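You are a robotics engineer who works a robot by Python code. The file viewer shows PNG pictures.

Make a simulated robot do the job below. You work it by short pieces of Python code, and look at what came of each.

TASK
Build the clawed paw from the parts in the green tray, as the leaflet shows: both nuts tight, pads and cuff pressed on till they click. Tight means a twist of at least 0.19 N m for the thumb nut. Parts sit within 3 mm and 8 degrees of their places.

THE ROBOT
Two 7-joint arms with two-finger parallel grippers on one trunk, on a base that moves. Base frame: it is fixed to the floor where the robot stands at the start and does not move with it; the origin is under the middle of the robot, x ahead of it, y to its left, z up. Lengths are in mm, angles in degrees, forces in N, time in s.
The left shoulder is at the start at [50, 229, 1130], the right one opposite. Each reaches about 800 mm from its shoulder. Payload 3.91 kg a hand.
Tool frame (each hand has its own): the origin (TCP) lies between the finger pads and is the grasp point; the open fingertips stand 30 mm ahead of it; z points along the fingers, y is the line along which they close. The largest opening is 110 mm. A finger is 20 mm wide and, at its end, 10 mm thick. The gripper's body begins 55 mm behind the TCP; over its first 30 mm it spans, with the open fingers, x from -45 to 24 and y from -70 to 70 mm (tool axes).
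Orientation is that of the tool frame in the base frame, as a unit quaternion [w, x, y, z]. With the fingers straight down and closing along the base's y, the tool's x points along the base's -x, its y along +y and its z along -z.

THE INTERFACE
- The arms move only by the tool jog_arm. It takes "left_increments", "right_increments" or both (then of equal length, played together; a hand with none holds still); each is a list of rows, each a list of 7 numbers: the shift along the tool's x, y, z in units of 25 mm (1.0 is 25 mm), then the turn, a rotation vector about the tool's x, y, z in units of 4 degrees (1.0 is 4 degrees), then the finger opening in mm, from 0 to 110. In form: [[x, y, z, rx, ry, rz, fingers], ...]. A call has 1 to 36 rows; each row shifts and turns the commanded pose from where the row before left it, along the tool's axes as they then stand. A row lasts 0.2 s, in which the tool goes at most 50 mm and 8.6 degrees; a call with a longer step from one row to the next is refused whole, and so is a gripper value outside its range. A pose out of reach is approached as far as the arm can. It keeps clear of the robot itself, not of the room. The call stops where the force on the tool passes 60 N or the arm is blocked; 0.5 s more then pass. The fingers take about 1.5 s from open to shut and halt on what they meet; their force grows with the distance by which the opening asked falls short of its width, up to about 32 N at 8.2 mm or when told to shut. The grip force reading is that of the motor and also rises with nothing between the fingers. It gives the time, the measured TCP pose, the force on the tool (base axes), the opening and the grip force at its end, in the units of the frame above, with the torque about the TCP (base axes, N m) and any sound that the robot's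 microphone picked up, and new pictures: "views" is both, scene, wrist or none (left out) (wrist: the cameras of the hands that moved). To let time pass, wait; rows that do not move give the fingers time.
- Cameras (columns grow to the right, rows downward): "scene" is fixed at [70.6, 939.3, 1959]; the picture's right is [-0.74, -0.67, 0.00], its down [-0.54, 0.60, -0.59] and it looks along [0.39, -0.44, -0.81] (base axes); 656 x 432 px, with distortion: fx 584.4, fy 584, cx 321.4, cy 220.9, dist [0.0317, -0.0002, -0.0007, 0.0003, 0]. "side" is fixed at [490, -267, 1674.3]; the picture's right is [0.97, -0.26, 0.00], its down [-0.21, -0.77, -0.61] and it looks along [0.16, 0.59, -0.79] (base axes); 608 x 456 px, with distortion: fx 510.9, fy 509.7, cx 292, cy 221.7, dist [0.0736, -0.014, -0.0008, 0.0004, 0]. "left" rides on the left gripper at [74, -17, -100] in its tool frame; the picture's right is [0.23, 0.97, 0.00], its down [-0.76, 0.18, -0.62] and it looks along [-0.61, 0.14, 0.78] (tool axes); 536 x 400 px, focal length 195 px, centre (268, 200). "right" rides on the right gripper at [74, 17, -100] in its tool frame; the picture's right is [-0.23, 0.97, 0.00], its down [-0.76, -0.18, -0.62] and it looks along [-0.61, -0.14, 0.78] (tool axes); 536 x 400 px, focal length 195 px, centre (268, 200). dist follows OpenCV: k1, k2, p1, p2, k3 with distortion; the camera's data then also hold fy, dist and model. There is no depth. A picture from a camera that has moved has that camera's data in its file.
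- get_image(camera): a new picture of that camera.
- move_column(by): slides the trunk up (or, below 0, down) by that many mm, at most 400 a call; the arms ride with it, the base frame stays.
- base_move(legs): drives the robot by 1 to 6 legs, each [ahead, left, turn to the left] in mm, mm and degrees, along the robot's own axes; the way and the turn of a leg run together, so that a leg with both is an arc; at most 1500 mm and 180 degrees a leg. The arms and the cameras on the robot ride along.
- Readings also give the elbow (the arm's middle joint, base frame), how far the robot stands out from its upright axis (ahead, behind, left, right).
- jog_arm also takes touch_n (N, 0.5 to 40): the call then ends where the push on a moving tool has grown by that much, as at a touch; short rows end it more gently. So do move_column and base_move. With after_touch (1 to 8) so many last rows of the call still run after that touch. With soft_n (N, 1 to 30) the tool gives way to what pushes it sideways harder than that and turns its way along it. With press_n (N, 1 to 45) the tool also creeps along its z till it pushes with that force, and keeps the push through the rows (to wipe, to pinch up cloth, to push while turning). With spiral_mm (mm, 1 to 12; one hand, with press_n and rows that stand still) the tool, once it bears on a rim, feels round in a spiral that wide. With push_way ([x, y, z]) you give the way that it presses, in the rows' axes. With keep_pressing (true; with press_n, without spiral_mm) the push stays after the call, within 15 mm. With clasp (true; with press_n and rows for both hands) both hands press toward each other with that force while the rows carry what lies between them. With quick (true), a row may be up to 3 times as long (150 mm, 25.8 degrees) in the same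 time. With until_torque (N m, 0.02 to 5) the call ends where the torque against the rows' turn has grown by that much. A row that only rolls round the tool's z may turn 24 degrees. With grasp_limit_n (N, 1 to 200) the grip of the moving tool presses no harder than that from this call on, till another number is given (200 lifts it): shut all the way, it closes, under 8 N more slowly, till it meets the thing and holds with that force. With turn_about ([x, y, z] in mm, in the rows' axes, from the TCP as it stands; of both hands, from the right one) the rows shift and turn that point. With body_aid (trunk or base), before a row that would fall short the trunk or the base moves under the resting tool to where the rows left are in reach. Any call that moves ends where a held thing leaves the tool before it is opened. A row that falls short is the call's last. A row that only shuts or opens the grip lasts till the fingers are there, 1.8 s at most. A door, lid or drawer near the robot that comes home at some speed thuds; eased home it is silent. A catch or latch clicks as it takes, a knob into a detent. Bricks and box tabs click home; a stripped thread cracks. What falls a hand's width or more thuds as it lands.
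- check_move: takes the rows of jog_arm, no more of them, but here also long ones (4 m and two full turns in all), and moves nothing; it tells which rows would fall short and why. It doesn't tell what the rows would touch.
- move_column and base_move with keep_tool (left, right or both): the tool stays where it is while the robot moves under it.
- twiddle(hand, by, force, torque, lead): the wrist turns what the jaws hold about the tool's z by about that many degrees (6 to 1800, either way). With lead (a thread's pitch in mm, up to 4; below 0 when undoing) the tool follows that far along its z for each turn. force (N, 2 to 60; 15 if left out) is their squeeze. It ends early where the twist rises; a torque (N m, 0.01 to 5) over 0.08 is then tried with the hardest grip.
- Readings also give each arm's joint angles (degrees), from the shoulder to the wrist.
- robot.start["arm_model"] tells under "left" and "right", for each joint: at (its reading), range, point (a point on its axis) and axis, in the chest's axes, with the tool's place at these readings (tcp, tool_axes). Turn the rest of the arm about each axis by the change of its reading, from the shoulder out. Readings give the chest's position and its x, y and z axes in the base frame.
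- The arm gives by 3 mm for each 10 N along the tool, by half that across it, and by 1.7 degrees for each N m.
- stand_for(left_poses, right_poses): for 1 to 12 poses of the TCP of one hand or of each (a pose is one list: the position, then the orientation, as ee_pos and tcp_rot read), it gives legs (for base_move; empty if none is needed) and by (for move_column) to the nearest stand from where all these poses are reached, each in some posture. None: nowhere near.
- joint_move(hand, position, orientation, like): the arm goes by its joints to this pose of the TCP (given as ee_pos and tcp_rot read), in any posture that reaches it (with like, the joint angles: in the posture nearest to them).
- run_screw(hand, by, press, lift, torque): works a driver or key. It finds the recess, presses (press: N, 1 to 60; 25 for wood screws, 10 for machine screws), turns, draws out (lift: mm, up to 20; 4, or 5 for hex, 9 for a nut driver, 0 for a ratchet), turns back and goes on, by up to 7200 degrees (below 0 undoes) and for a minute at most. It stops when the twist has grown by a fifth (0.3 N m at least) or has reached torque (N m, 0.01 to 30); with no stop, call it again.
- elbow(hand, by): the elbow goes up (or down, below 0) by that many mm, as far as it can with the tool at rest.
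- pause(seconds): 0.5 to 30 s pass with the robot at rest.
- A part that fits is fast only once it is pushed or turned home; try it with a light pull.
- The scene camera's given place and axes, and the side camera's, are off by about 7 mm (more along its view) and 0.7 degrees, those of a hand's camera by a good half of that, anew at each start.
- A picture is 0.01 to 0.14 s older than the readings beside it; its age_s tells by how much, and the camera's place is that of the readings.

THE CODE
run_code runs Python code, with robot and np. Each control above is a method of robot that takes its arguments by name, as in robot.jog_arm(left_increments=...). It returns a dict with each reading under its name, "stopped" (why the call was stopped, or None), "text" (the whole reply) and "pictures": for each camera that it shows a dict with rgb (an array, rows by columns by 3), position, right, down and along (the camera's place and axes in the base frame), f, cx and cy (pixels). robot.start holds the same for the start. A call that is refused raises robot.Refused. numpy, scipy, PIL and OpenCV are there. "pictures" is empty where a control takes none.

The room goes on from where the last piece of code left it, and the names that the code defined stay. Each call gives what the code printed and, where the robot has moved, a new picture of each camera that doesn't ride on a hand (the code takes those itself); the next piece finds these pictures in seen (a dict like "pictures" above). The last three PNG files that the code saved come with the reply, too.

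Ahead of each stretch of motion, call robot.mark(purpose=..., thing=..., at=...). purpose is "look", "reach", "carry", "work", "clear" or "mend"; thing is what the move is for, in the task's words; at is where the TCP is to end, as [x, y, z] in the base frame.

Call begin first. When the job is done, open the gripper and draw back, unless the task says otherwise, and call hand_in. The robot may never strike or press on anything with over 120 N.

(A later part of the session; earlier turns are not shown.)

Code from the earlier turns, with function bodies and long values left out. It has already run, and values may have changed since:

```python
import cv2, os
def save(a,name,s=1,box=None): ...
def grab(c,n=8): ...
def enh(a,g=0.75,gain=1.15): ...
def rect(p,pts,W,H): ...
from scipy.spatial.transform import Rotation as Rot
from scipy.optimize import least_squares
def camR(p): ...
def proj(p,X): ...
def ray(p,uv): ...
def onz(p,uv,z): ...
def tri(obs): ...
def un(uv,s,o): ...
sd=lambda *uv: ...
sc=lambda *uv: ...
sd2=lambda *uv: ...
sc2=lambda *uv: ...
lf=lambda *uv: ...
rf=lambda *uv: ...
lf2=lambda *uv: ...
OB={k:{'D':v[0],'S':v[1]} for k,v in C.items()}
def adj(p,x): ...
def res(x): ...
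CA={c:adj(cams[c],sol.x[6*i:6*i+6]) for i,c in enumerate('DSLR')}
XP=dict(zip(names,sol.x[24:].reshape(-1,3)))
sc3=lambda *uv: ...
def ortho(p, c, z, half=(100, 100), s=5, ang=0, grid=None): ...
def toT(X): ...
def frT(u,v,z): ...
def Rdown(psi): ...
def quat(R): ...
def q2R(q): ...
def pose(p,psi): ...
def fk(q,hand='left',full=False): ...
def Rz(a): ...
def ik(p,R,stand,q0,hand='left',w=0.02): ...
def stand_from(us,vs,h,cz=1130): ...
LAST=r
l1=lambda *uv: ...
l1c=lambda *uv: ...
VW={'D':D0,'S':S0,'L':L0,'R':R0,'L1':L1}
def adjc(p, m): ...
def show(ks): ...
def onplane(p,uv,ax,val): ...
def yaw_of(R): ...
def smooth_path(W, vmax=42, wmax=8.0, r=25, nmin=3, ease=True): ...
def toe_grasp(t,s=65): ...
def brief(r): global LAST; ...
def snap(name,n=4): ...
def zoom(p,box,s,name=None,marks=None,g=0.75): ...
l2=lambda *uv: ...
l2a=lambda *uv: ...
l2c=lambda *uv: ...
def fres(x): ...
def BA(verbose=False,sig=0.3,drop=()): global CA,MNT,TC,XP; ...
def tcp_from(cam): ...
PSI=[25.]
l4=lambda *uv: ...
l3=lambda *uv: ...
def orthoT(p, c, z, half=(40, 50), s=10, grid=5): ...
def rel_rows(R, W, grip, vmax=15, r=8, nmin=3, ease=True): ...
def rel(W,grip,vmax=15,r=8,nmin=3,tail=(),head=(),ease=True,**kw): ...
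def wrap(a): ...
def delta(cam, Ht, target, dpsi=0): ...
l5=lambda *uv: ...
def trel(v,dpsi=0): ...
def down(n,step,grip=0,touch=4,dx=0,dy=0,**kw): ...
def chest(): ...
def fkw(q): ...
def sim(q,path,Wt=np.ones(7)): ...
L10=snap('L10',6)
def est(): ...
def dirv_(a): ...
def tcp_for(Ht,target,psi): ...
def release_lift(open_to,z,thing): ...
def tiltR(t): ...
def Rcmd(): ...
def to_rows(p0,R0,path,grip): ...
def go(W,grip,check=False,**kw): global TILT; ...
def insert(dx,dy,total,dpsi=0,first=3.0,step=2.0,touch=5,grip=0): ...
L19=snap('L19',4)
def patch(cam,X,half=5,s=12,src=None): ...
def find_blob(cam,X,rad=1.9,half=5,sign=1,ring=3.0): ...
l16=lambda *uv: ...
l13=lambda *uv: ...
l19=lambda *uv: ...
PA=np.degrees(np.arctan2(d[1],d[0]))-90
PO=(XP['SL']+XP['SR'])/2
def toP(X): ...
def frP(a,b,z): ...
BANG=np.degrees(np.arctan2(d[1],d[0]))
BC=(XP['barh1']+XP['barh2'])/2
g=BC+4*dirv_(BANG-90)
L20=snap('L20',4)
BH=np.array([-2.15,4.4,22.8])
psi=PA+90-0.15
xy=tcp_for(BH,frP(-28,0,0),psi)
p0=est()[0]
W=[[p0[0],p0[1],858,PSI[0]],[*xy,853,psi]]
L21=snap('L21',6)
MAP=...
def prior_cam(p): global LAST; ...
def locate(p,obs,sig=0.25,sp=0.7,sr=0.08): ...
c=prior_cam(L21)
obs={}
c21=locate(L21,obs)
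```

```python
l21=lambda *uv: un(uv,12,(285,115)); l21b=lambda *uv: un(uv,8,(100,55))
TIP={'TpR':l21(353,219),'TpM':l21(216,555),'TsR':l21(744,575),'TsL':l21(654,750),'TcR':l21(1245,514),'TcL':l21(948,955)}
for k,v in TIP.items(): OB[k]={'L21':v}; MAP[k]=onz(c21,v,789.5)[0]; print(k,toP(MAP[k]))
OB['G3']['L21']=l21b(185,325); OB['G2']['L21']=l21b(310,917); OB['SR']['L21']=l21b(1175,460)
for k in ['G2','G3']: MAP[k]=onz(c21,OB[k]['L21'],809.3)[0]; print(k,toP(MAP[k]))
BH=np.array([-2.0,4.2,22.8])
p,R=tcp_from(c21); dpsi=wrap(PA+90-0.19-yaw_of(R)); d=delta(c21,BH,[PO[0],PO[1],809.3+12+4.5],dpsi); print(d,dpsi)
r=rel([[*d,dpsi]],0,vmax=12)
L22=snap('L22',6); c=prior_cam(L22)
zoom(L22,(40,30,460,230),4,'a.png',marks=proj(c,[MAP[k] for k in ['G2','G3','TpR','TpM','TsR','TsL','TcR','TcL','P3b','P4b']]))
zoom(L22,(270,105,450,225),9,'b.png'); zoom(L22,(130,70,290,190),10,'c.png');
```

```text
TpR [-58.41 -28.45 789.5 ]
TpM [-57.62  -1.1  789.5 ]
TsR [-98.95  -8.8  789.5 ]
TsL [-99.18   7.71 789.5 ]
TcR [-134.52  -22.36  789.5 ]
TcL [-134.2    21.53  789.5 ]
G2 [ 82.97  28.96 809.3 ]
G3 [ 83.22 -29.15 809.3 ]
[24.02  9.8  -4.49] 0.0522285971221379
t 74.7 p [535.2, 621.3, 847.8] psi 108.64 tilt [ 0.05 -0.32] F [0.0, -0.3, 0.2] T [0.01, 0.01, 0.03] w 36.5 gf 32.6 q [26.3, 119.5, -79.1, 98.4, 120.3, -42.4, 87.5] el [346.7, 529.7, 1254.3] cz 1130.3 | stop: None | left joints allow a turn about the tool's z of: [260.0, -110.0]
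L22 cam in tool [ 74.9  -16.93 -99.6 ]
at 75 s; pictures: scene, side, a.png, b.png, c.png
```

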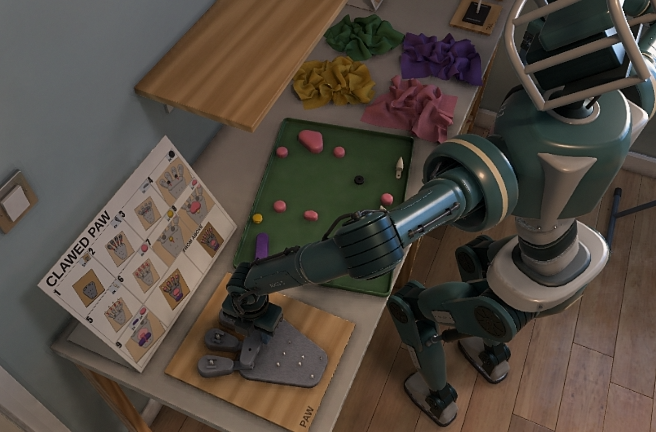

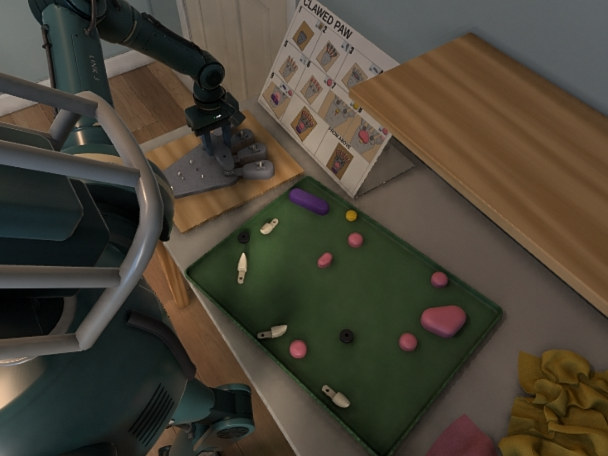

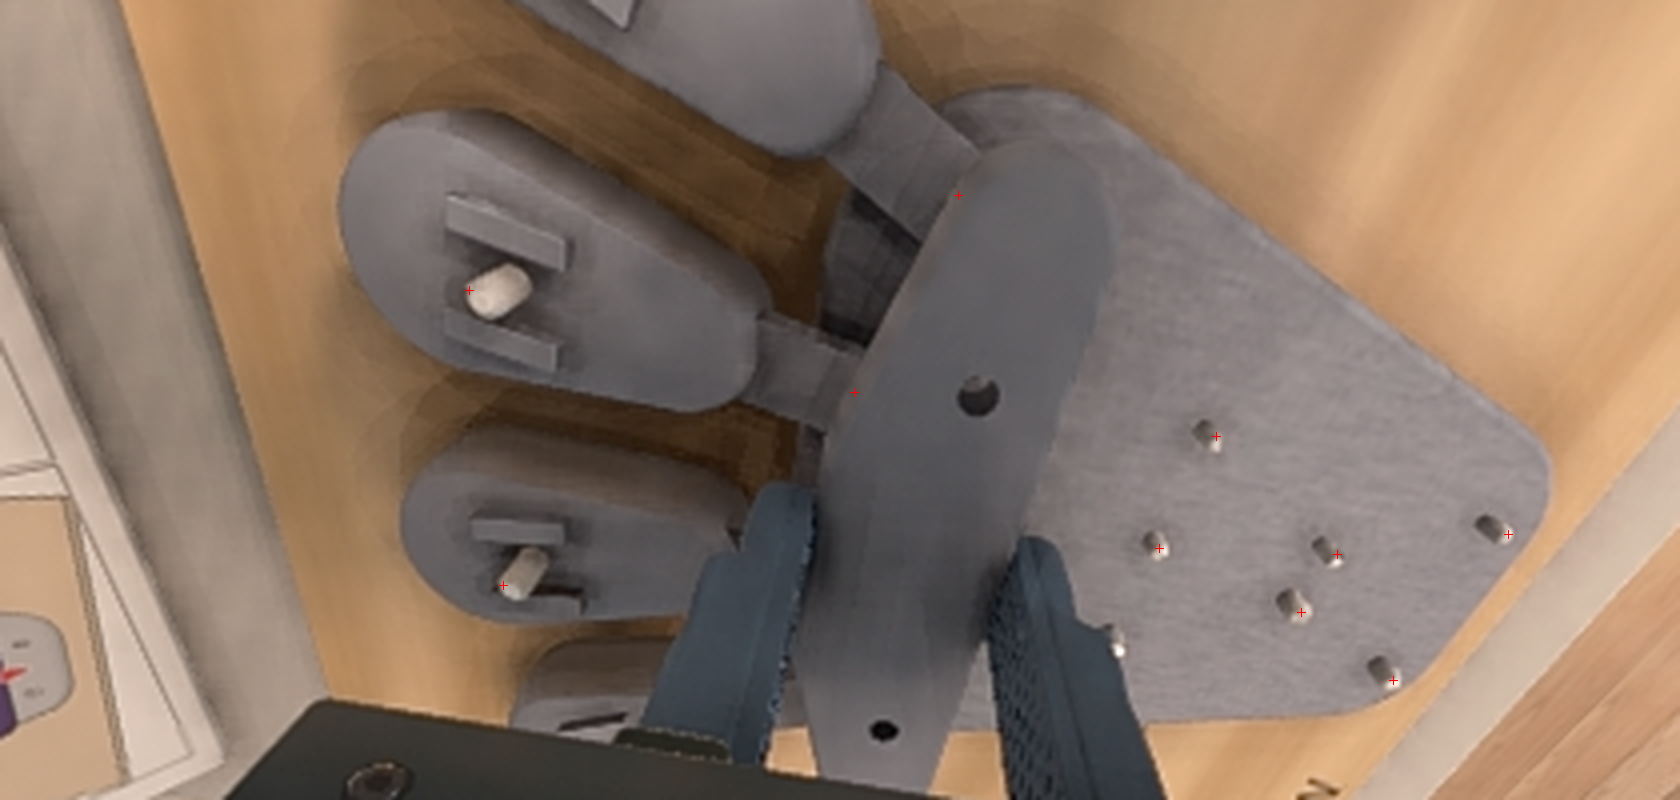

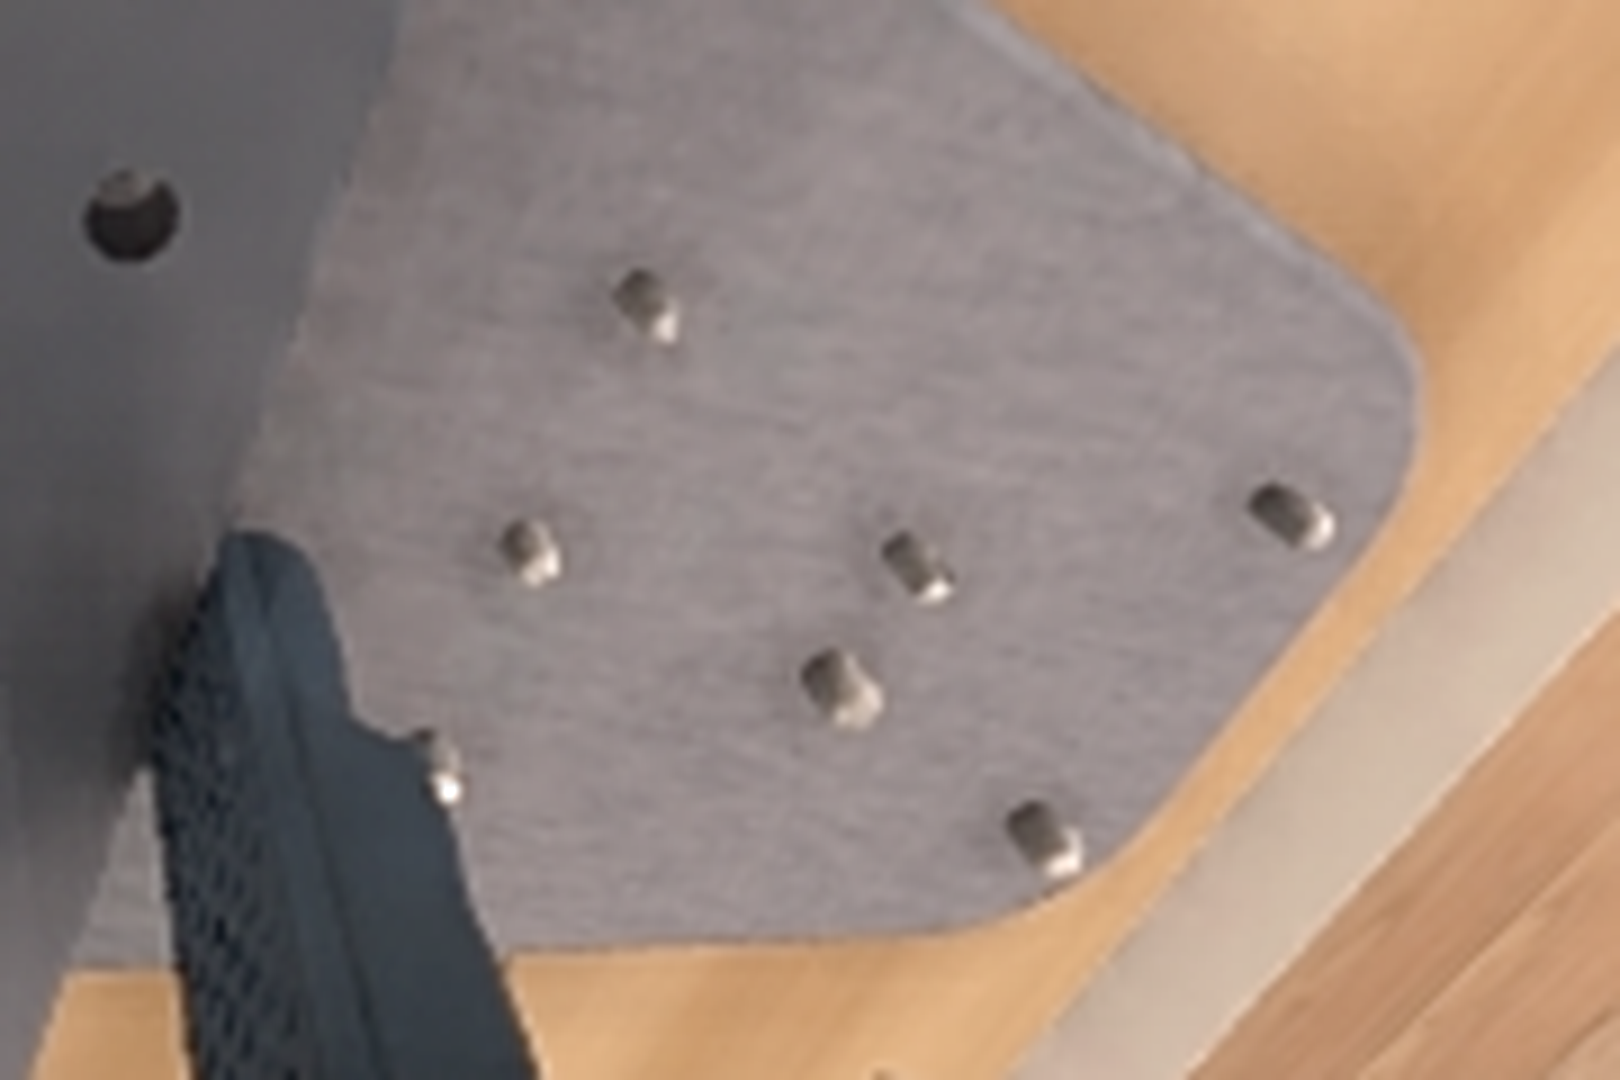

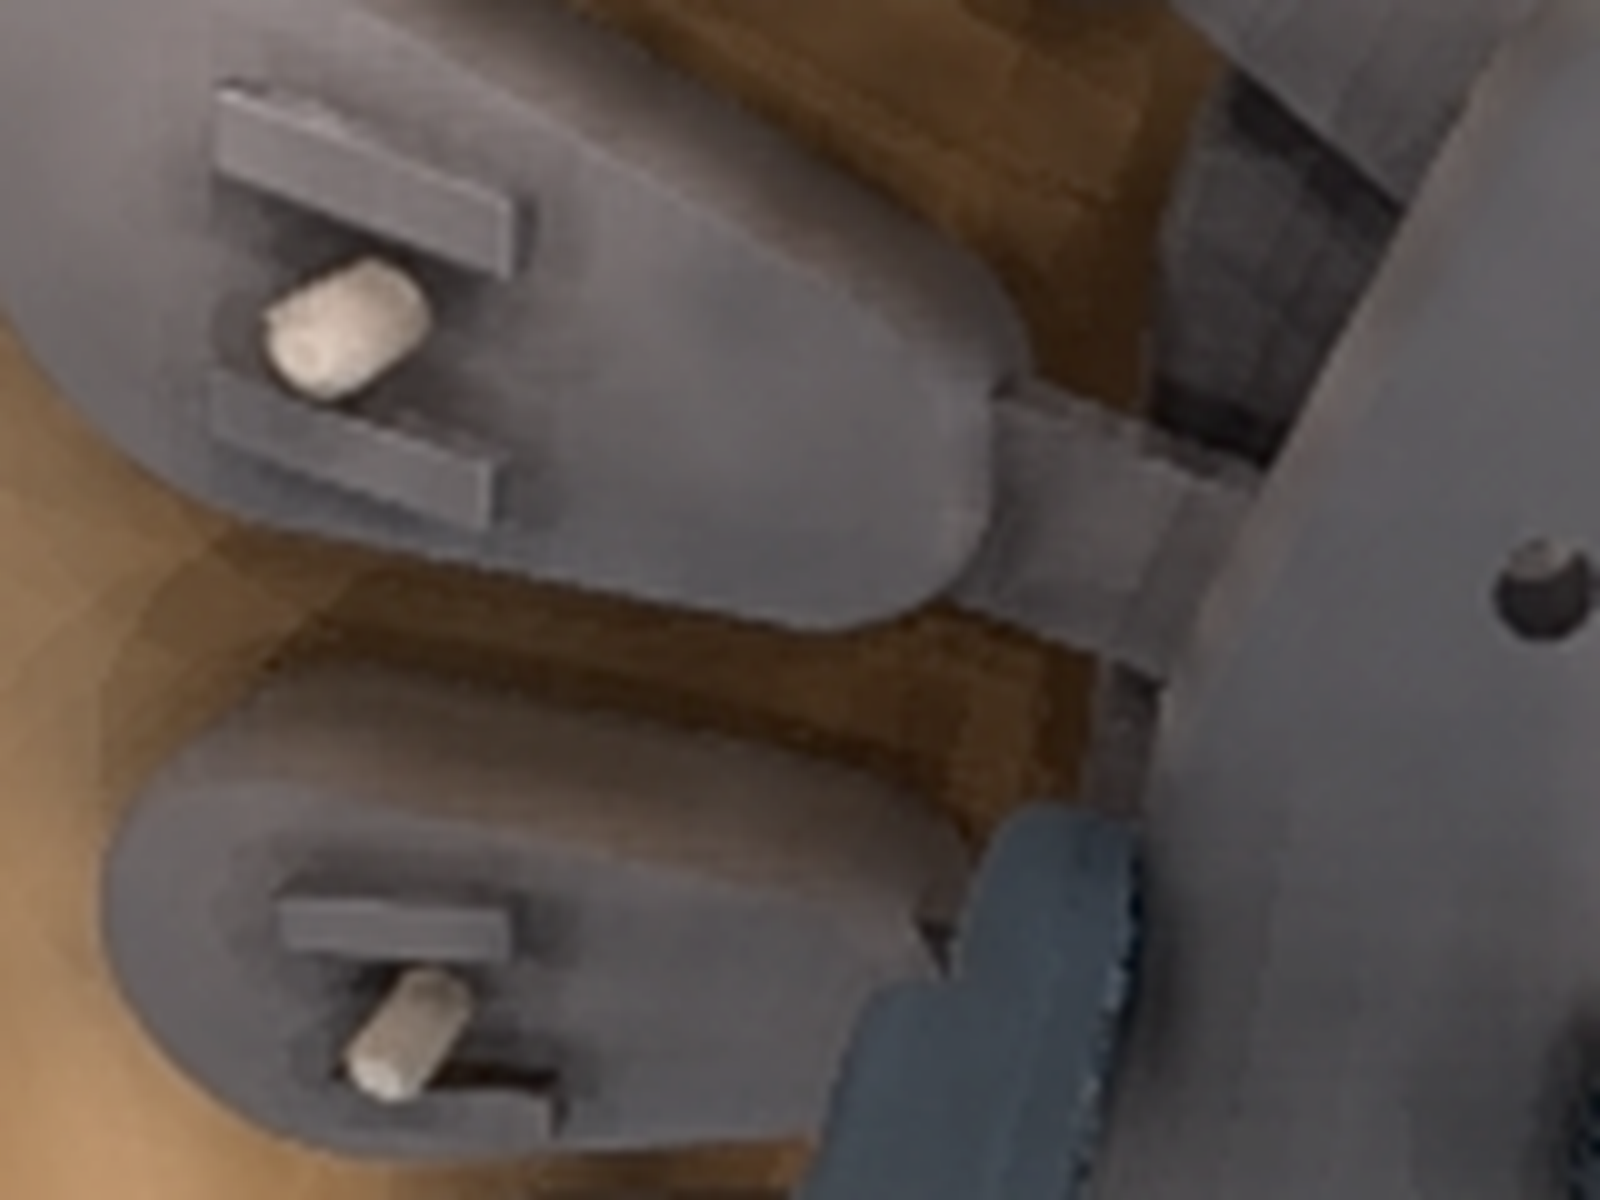

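```python
l22=lambda *uv: un(uv,9,(270,105)); l22c=lambda *uv: un(uv,10,(130,70))
obs={'TpR':l22(663,326),'TpM':l22(543,568),'TsR':l22(935,585),'TsL':l22(858,708),'TcR':l22(1315,530),'TcL':l22(1062,858),'G3':l22c(303,360),'G2':l22c(378,1073)}
c22=locate(L22,obs,sig=0.35,sp=1.0)
for k,v in obs.items(): OB[k]['L22']=v
OB['TpL']={'L22':l22(448,790)}; VW['L22']=L22
p,R=tcp_from(c22); print(p,yaw_of(R),np.degrees(R[:2,2]))
for k in ['SR','SL']: print(k,R.T@(MAP[k]-p))
print(onplane(TC,[l22(132,217),un((883,731),4,(40,30))],2,22.8))
# template check on flat features
def match(ca,cb,X,half=9,srch=4,s=8):
    A,_=patch(ca,X,half,s); B,_=patch(cb,X,half+srch,s)
    m=cv2.matchTemplate(B.mean(2).astype(np.float32),A.mean(2).astype(np.float32),cv2.TM_CCOEFF_NORMED)
    i,j=np.unravel_index(np.argmax(m),m.shape); n=(m.shape[0]-1)/2
    return np.array([-(i-n)/s,-(j-n)/s]),round(float(m[i,j]),2)
for X in [frP(70,-37,797),frP(72,-19,797),frP(92,-41,797),frP(75,19,797),frP(108,-33,792),frP(-140,-33,780)]: print(toP(X),match(c21,c22,X))
```

```text
shift [ 1.73 -1.22  1.13] [-0.02  0.01 -0.07] {'TpR': 0.59, 'TpM': 0.39, 'TsR': 0.36, 'TsL': 0.4, 'TcR': 0.69, 'TcL': 0.23, 'G3': 0.49, 'G2': 0.47}
[537.07 619.68 848.64] 108.64312392584624 [-0.02 -0.29]
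SR [34.38  3.84 39.5 ]
SL [-39.82   4.31  39.16]
[[ 35.02   4.3   22.8 ]
 [-39.16   4.14  22.8 ]]
[ 70. -37. 797.] (array([0.38, 0.12]), 0.91)
[ 72. -19. 797.] (array([-0.25, -0.12]), 0.92)
[ 92. -41. 797.] (array([-0.38, -0.  ]), 0.95)
[ 75.  19. 797.] (array([-0.  ,  0.38]), 0.95)
[108. -33. 792.] (array([-0.  ,  0.25]), 0.91)
[-140.  -33.  780.] (array([-0.5 ,  0.12]), 0.96)
at 75 s; pictures: none, as the robot has not moved
```

```python
r=insert(-0.65,-0.15,30,touch=6)
L23=snap('L23',4); print(est()[0])
zoom(L23,(130,30,460,230),5,'a.png');
```

```text
t 76.4 p [534.7, 622.2, 846.2] psi 109.38 tilt [-0.19  0.13] F [0.4, -0.8, -0.2] T [0.05, 0.01, 0.0] w 36.5 gf 32.7 q [26.0, 119.2, -79.3, 98.3, 120.0, -41.8, 88.2] el [347.8, 530.1, 1252.2] cz 1130.3 | stop: stopped in row 6 (left hand): the force on the tool changed by as much as was asked; the commanded pose now lies on the row's line, as far along as the tool got | left joints allow a turn about the tool's z of: [260.0, -110.0] / stopped in row 6 (left hand): the force on the tool changed by as much as was asked; the commanded pose now lies on the row's line, as far along as the tool got
L23 cam in tool [ 72.99 -16.81 -98.78]
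[534.8  622.21 845.26]
at 76 s; pictures: scene, side, a.png
```

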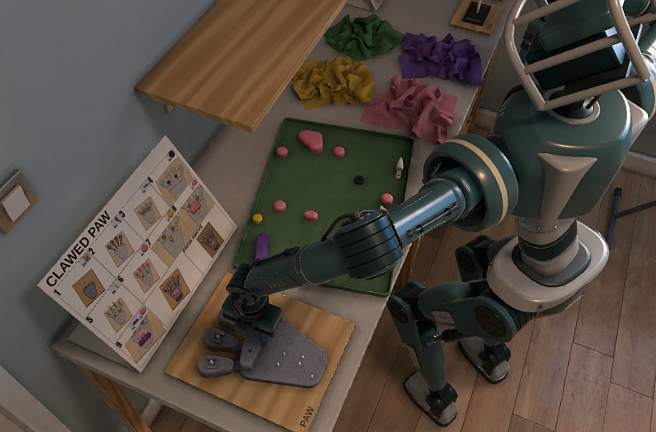

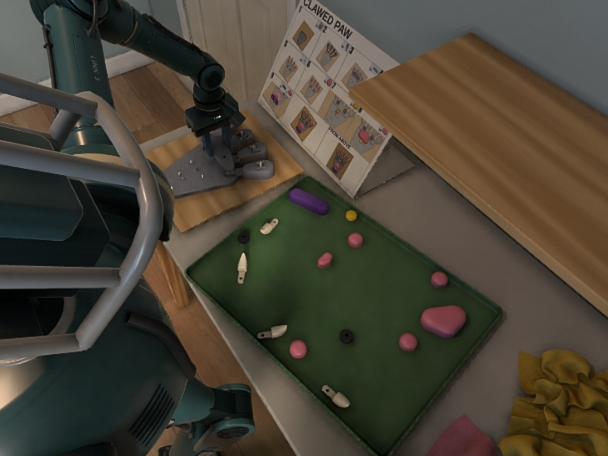

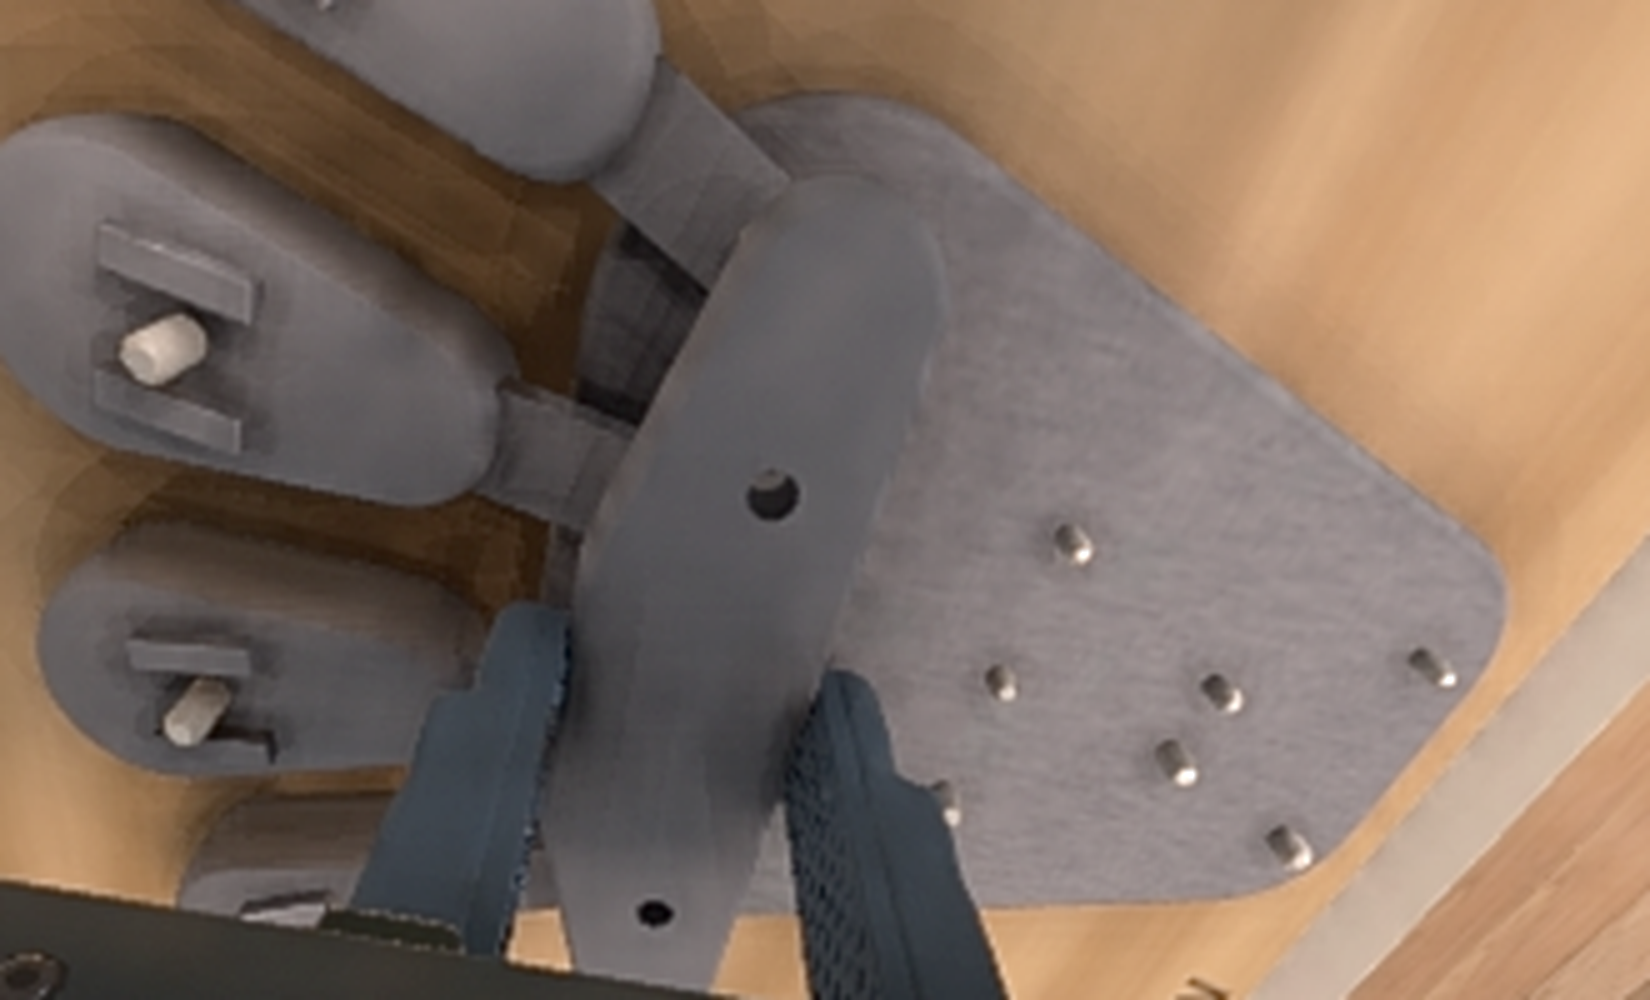

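```python
def relocate(p,ref,feats,sig=0.3,sp=1.2,half=8,minsc=0.75):
    c=prior_cam(p); obs={}
    for it in range(2):
        obs={}
        for i,X in enumerate(feats):
            d,s_=match(ref,c,X,half=half)
            if s_>minsc: MAP['_%d'%i]=np.array(X); obs['_%d'%i]=proj(c,np.array(X)+[d[0],d[1],0])[0]
        if it==0:
            import io,contextlib
            with contextlib.redirect_stdout(io.StringIO()): c=locate(p,obs,sig=sig,sp=sp)
        else: c=locate(p,obs,sig=sig,sp=sp)
    return c
FB=[frP(70,-37,797),frP(72,-19,797),frP(92,-41,797),frP(75,19,797),frP(92,22,797),frP(82,-29,802),frP(82,29,802),frP(108,-33,792),frP(-140,-33,780),frP(30,-68,790)]+[MAP[k]-[0,0,4] for k in ['TpR','TpM','TsR','TsL','TcR','TcL']]
c23=relocate(L23,c22,FB)
p,R=tcp_from(c23); print(p,yaw_of(R),np.degrees(R[:2,2]))
for k in ['SR','SL']: print(k,R.T@(MAP[k]-p))
print(onplane(TC,[un((773,495),5,(130,30)),un((655,913),5,(130,30))],2,22.8))
```

```text
shift [ 2.   -0.98  0.39] [-0.01 -0.01 -0.06] {'_0': 0.17, '_1': 0.21, '_2': 0.27, '_3': 0.53, '_4': 0.17, '_5': 0.4, '_6': 0.17, '_7': 0.17, '_8': 0.45, '_9': 0.38, '_10': 0.38, '_11': 0.54, '_12': 0.68, '_13': 0.45, '_14': 0.36, '_15': 0.11}
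[536.76 621.37 845.48] 109.23635810850979 [-0.11  0.06]
SR [36.27  4.48 36.13]
SL [-37.92   4.19  36.25]
[[ 35.08   4.24  22.8 ]
 [-38.93   4.31  22.8 ]]
at 76 s; pictures: none, as the robot has not moved
```

```python
rows=[[0.4/25,0,0,0,0,0,0]]*3+[[0,0,0,0,0,0,0]]*3
r=brief(robot.jog_arm(left_increments=rows,press_n=5,views='none'))
L24=snap('L24',4); print(est()[0])
zoom(L24,(130,30,460,230),5,'a.png');
```

```text
t 78.0 p [533.7, 620.9, 836.1] psi 109.38 tilt [-0.16 -0.03] F [-0.9, -1.1, -0.9] T [0.0, 0.01, -0.03] w 36.5 gf 31.8 q [25.7, 118.1, -79.9, 98.0, 119.5, -40.7, 88.7] el [353.3, 532.6, 1248.4] cz 1130.3 | stop: None | left joints allow a turn about the tool's z of: [260.0, -110.0]
L24 cam in tool [  74.12  -17.1  -100.88]
[534.09 621.1  835.77]
at 78 s; pictures: scene, side, a.png
```

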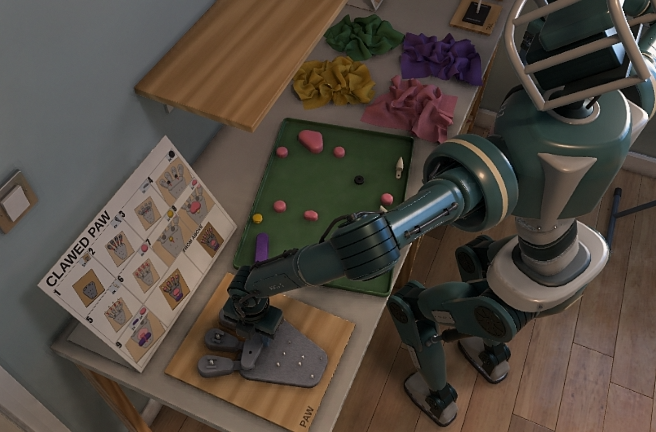

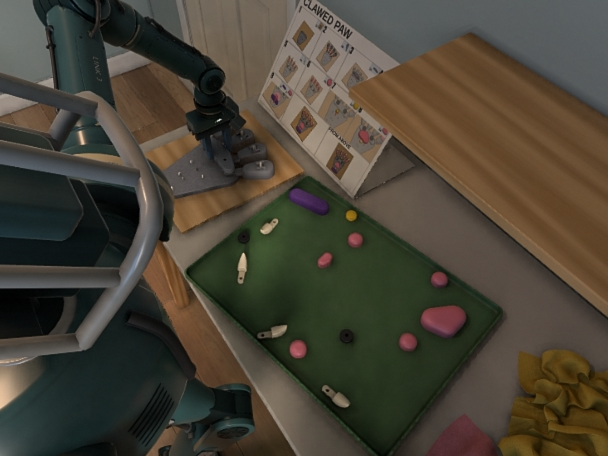

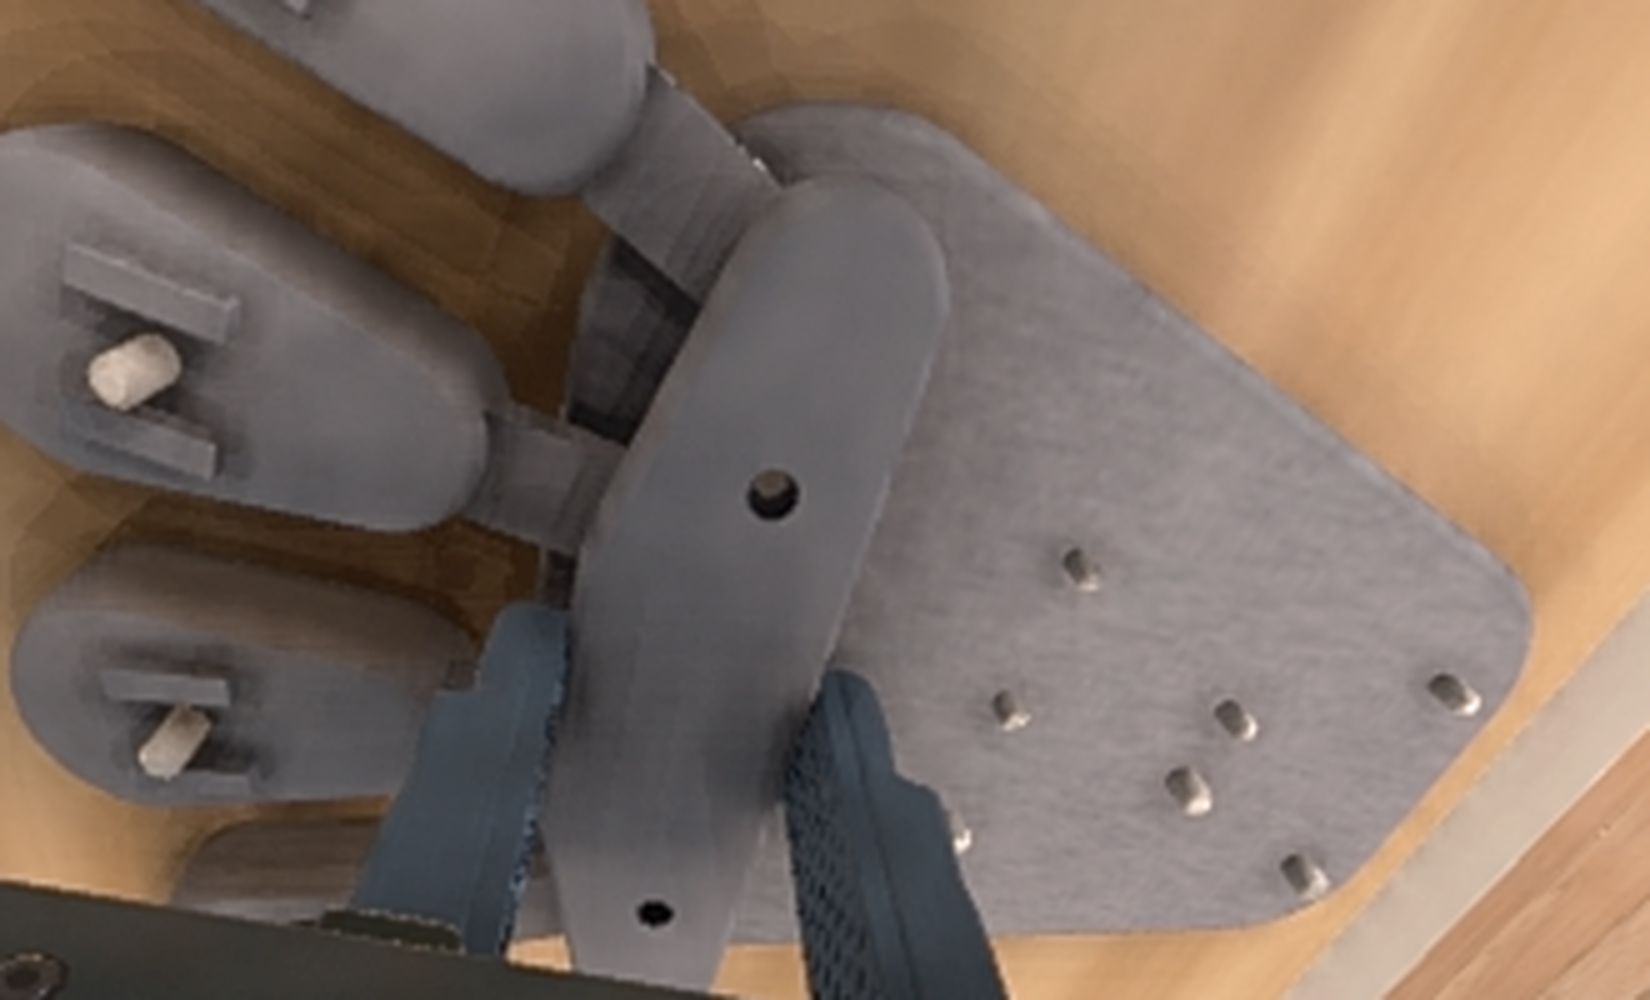

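```python
r=brief(robot.jog_arm(left_increments=[[0,0,0,0,0,0,0]]*8,press_n=8,views='none'))
L25=snap('L25',4); print(est()[0])
zoom(L25,(130,30,460,230),5,'a.png');
```

```text
t 79.8 p [535.3, 621.2, 824.4] psi 109.38 tilt [-0.19  0.13] F [-0.5, -1.4, 8.4] T [-0.08, 0.08, 0.0] w 36.5 gf 31.6 q [25.3, 116.4, -80.7, 97.0, 119.1, -39.5, 88.8] el [354.6, 536.5, 1239.2] cz 1130.3 | stop: None | left joints allow a turn about the tool's z of: [260.0, -110.0]
L25 cam in tool [  73.    -15.96 -100.68]
[534.65 621.64 823.85]
at 80 s; pictures: scene, side, a.png
```

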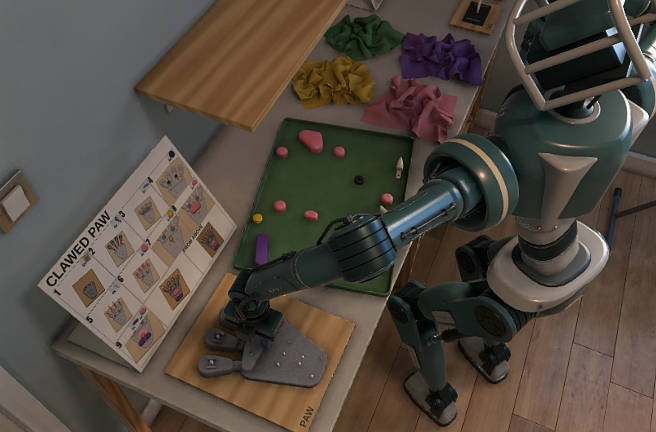

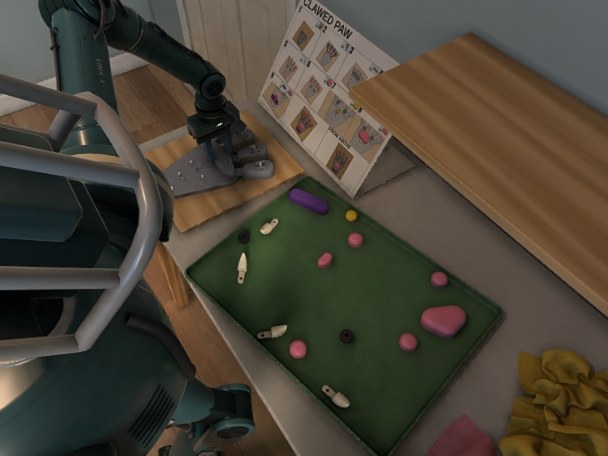

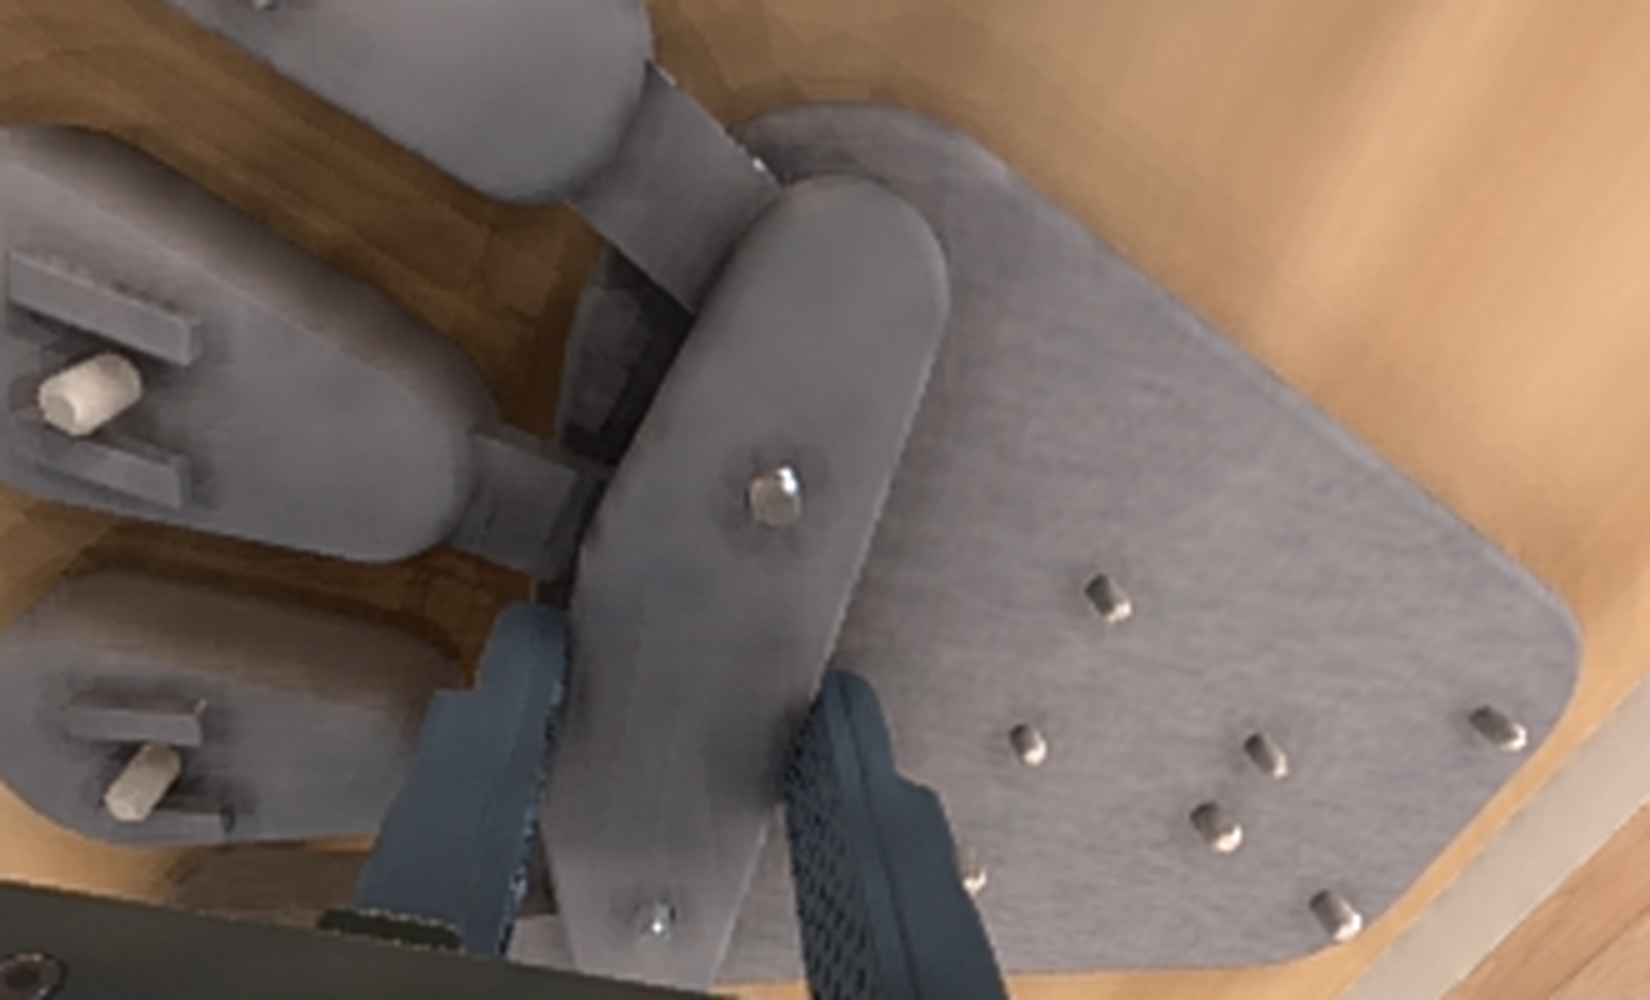

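```python
c25=relocate(L25,c22,FB); p,R=tcp_from(c25); print(p)
print(XP['nutA'],XP['nutB'])
c20=prior_cam(L20); c10=prior_cam(L10)
save(np.hstack([ortho(c20,XP['nutA'],XP['nutA'][2],(40,45),10,31,5),ortho(CA['L3'],XP['nutB'],XP['nutB'][2],(35,45),10,31,5)]),'a.png')
zoom(L19,(445,25,536,65),16,'b.png')
g=XP['nutA']; p0=est()[0]
W=[[p0[0],p0[1],858,PSI[0]],[g[0],g[1],850,112],[g[0],g[1],795,112]]
rows=go(W,44,check=True,r=18,vmax=36)
pth=smooth_path([[*p0,PSI[0]]]+W,vmax=10,r=18); qs=sim(LAST['left_joint angles'],pth); print(np.round(qs[-1]),toT(fkw(qs[-1])[2][3]))
```

```text
shift [ 1.98 -1.19  0.58] [ 0.02 -0.08 -0.1 ] {'_0': 0.79, '_1': 0.51, '_2': 0.22, '_3': 0.55, '_4': 0.2, '_5': 0.08, '_6': 0.34, '_7': 0.11, '_8': 0.12, '_9': 0.43, '_10': 0.21, '_11': 0.36, '_12': 0.23, '_13': 0.22, '_14': 0.12, '_15': 0.27}
[536.71 620.45 824.78]
[544.74 387.36 772.53] [686.66 110.73 773.03]
11 every row is in reach
[  0. 108. -50. 133.  67. -43. 167.] [ -97.62  284.06 1211.49]
at 80 s; pictures: scene, side, a.png, b.png
```

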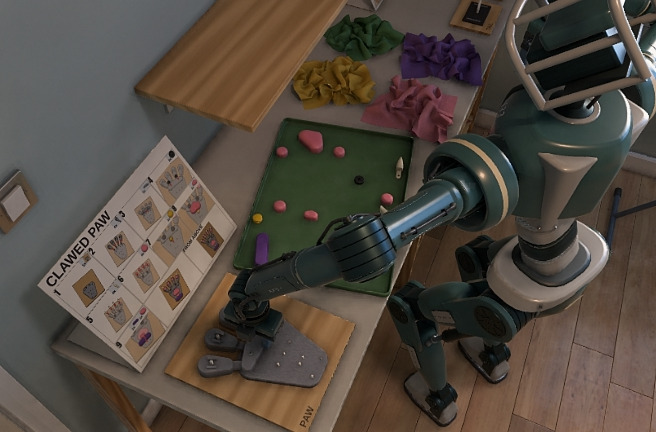

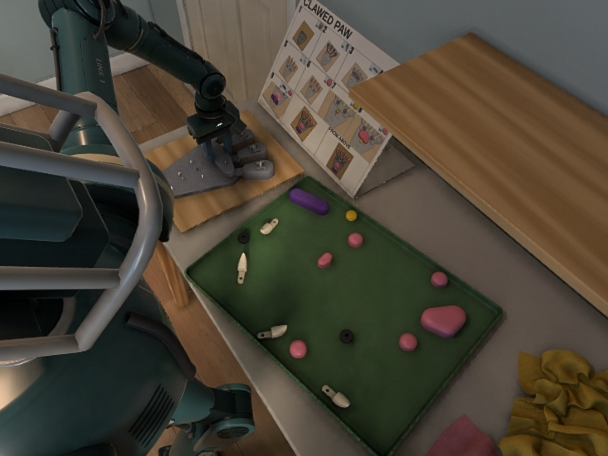

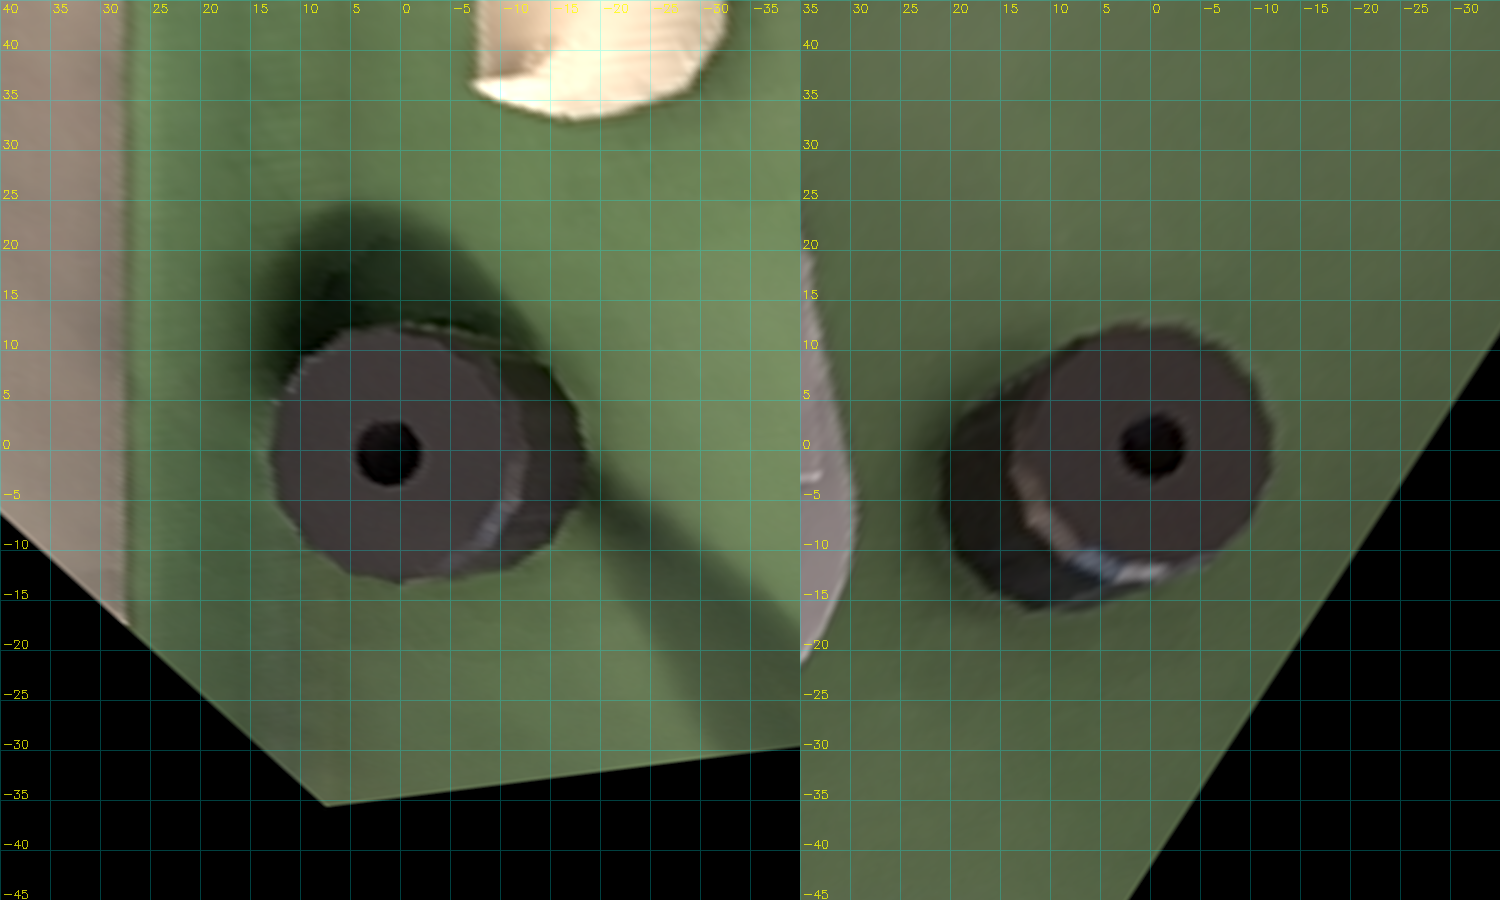

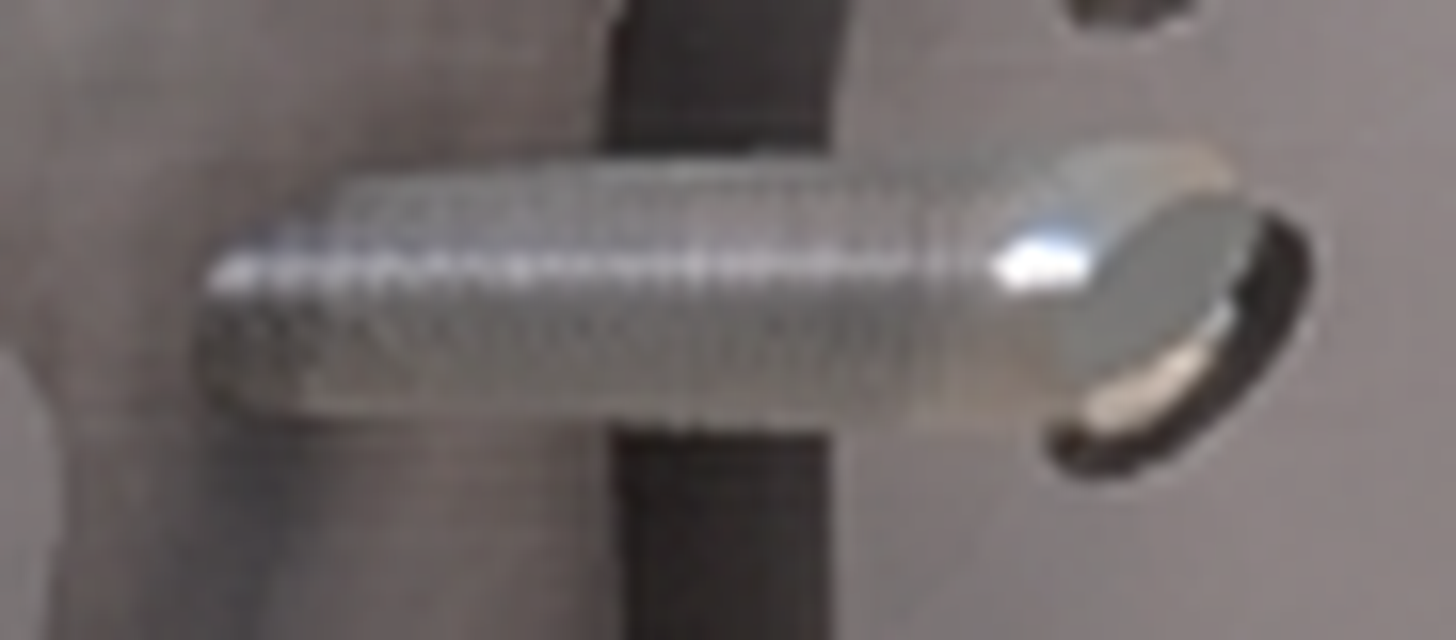

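```python
release_lift(46,856,'knuckle bar')
g=XP['nutA']; p0=est()[0]
W=[[p0[0],p0[1],858,PSI[0]],[g[0],g[1],850,107],[g[0],g[1],812,107]]
robot.mark(purpose='reach',thing='first thumb nut',at=[float(g[0]),float(g[1]),795])
r=go(W,lambda n:[46]*4+[37]*(n-4),r=18,vmax=34)
L26=snap('L26',4); print(est()[0],tcp_from(prior_cam(L26))[0],g)
save(orthoT(L26,(0,0),tcp_from(prior_cam(L26))[0][2]-772.7,(40,35),14),'a.png'); save(enh(L26['rgb']),'b.png',2)
```

```text
t 80.9 p [533.9, 621.6, 824.6] psi 109.22 tilt [-0.16 -0.03] F [-0.4, 0.5, -0.3] T [0.0, 0.02, -0.02] w 46.1 gf 0.1 q [25.3, 116.4, -80.7, 97.2, 119.0, -39.2, 89.0] el [354.6, 536.5, 1239.2] cz 1130.3 | stop: None | left joints allow a turn about the tool's z of: [260.0, -110.0]
t 83.5 p [543.8, 384.7, 809.2] psi 106.83 tilt [-0.14 -0.18] F [0.2, 0.5, 0.2] T [0.02, 0.01, -0.02] w 37.2 gf 0.0 q [3.2, 110.5, -50.7, 134.7, 70.0, -42.6, 160.5] el [414.8, 535.3, 1226.1] cz 1130.3 | stop: None | left joints allow a turn about the tool's z of: [360.0, -10.0]
L26 cam in tool [  72.81  -17.84 -101.08]
[544.01 385.14 808.84] [543.99 385.33 809.36] [544.74 387.36 772.53]
at 84 s; pictures: scene, side, a.png, b.png
```

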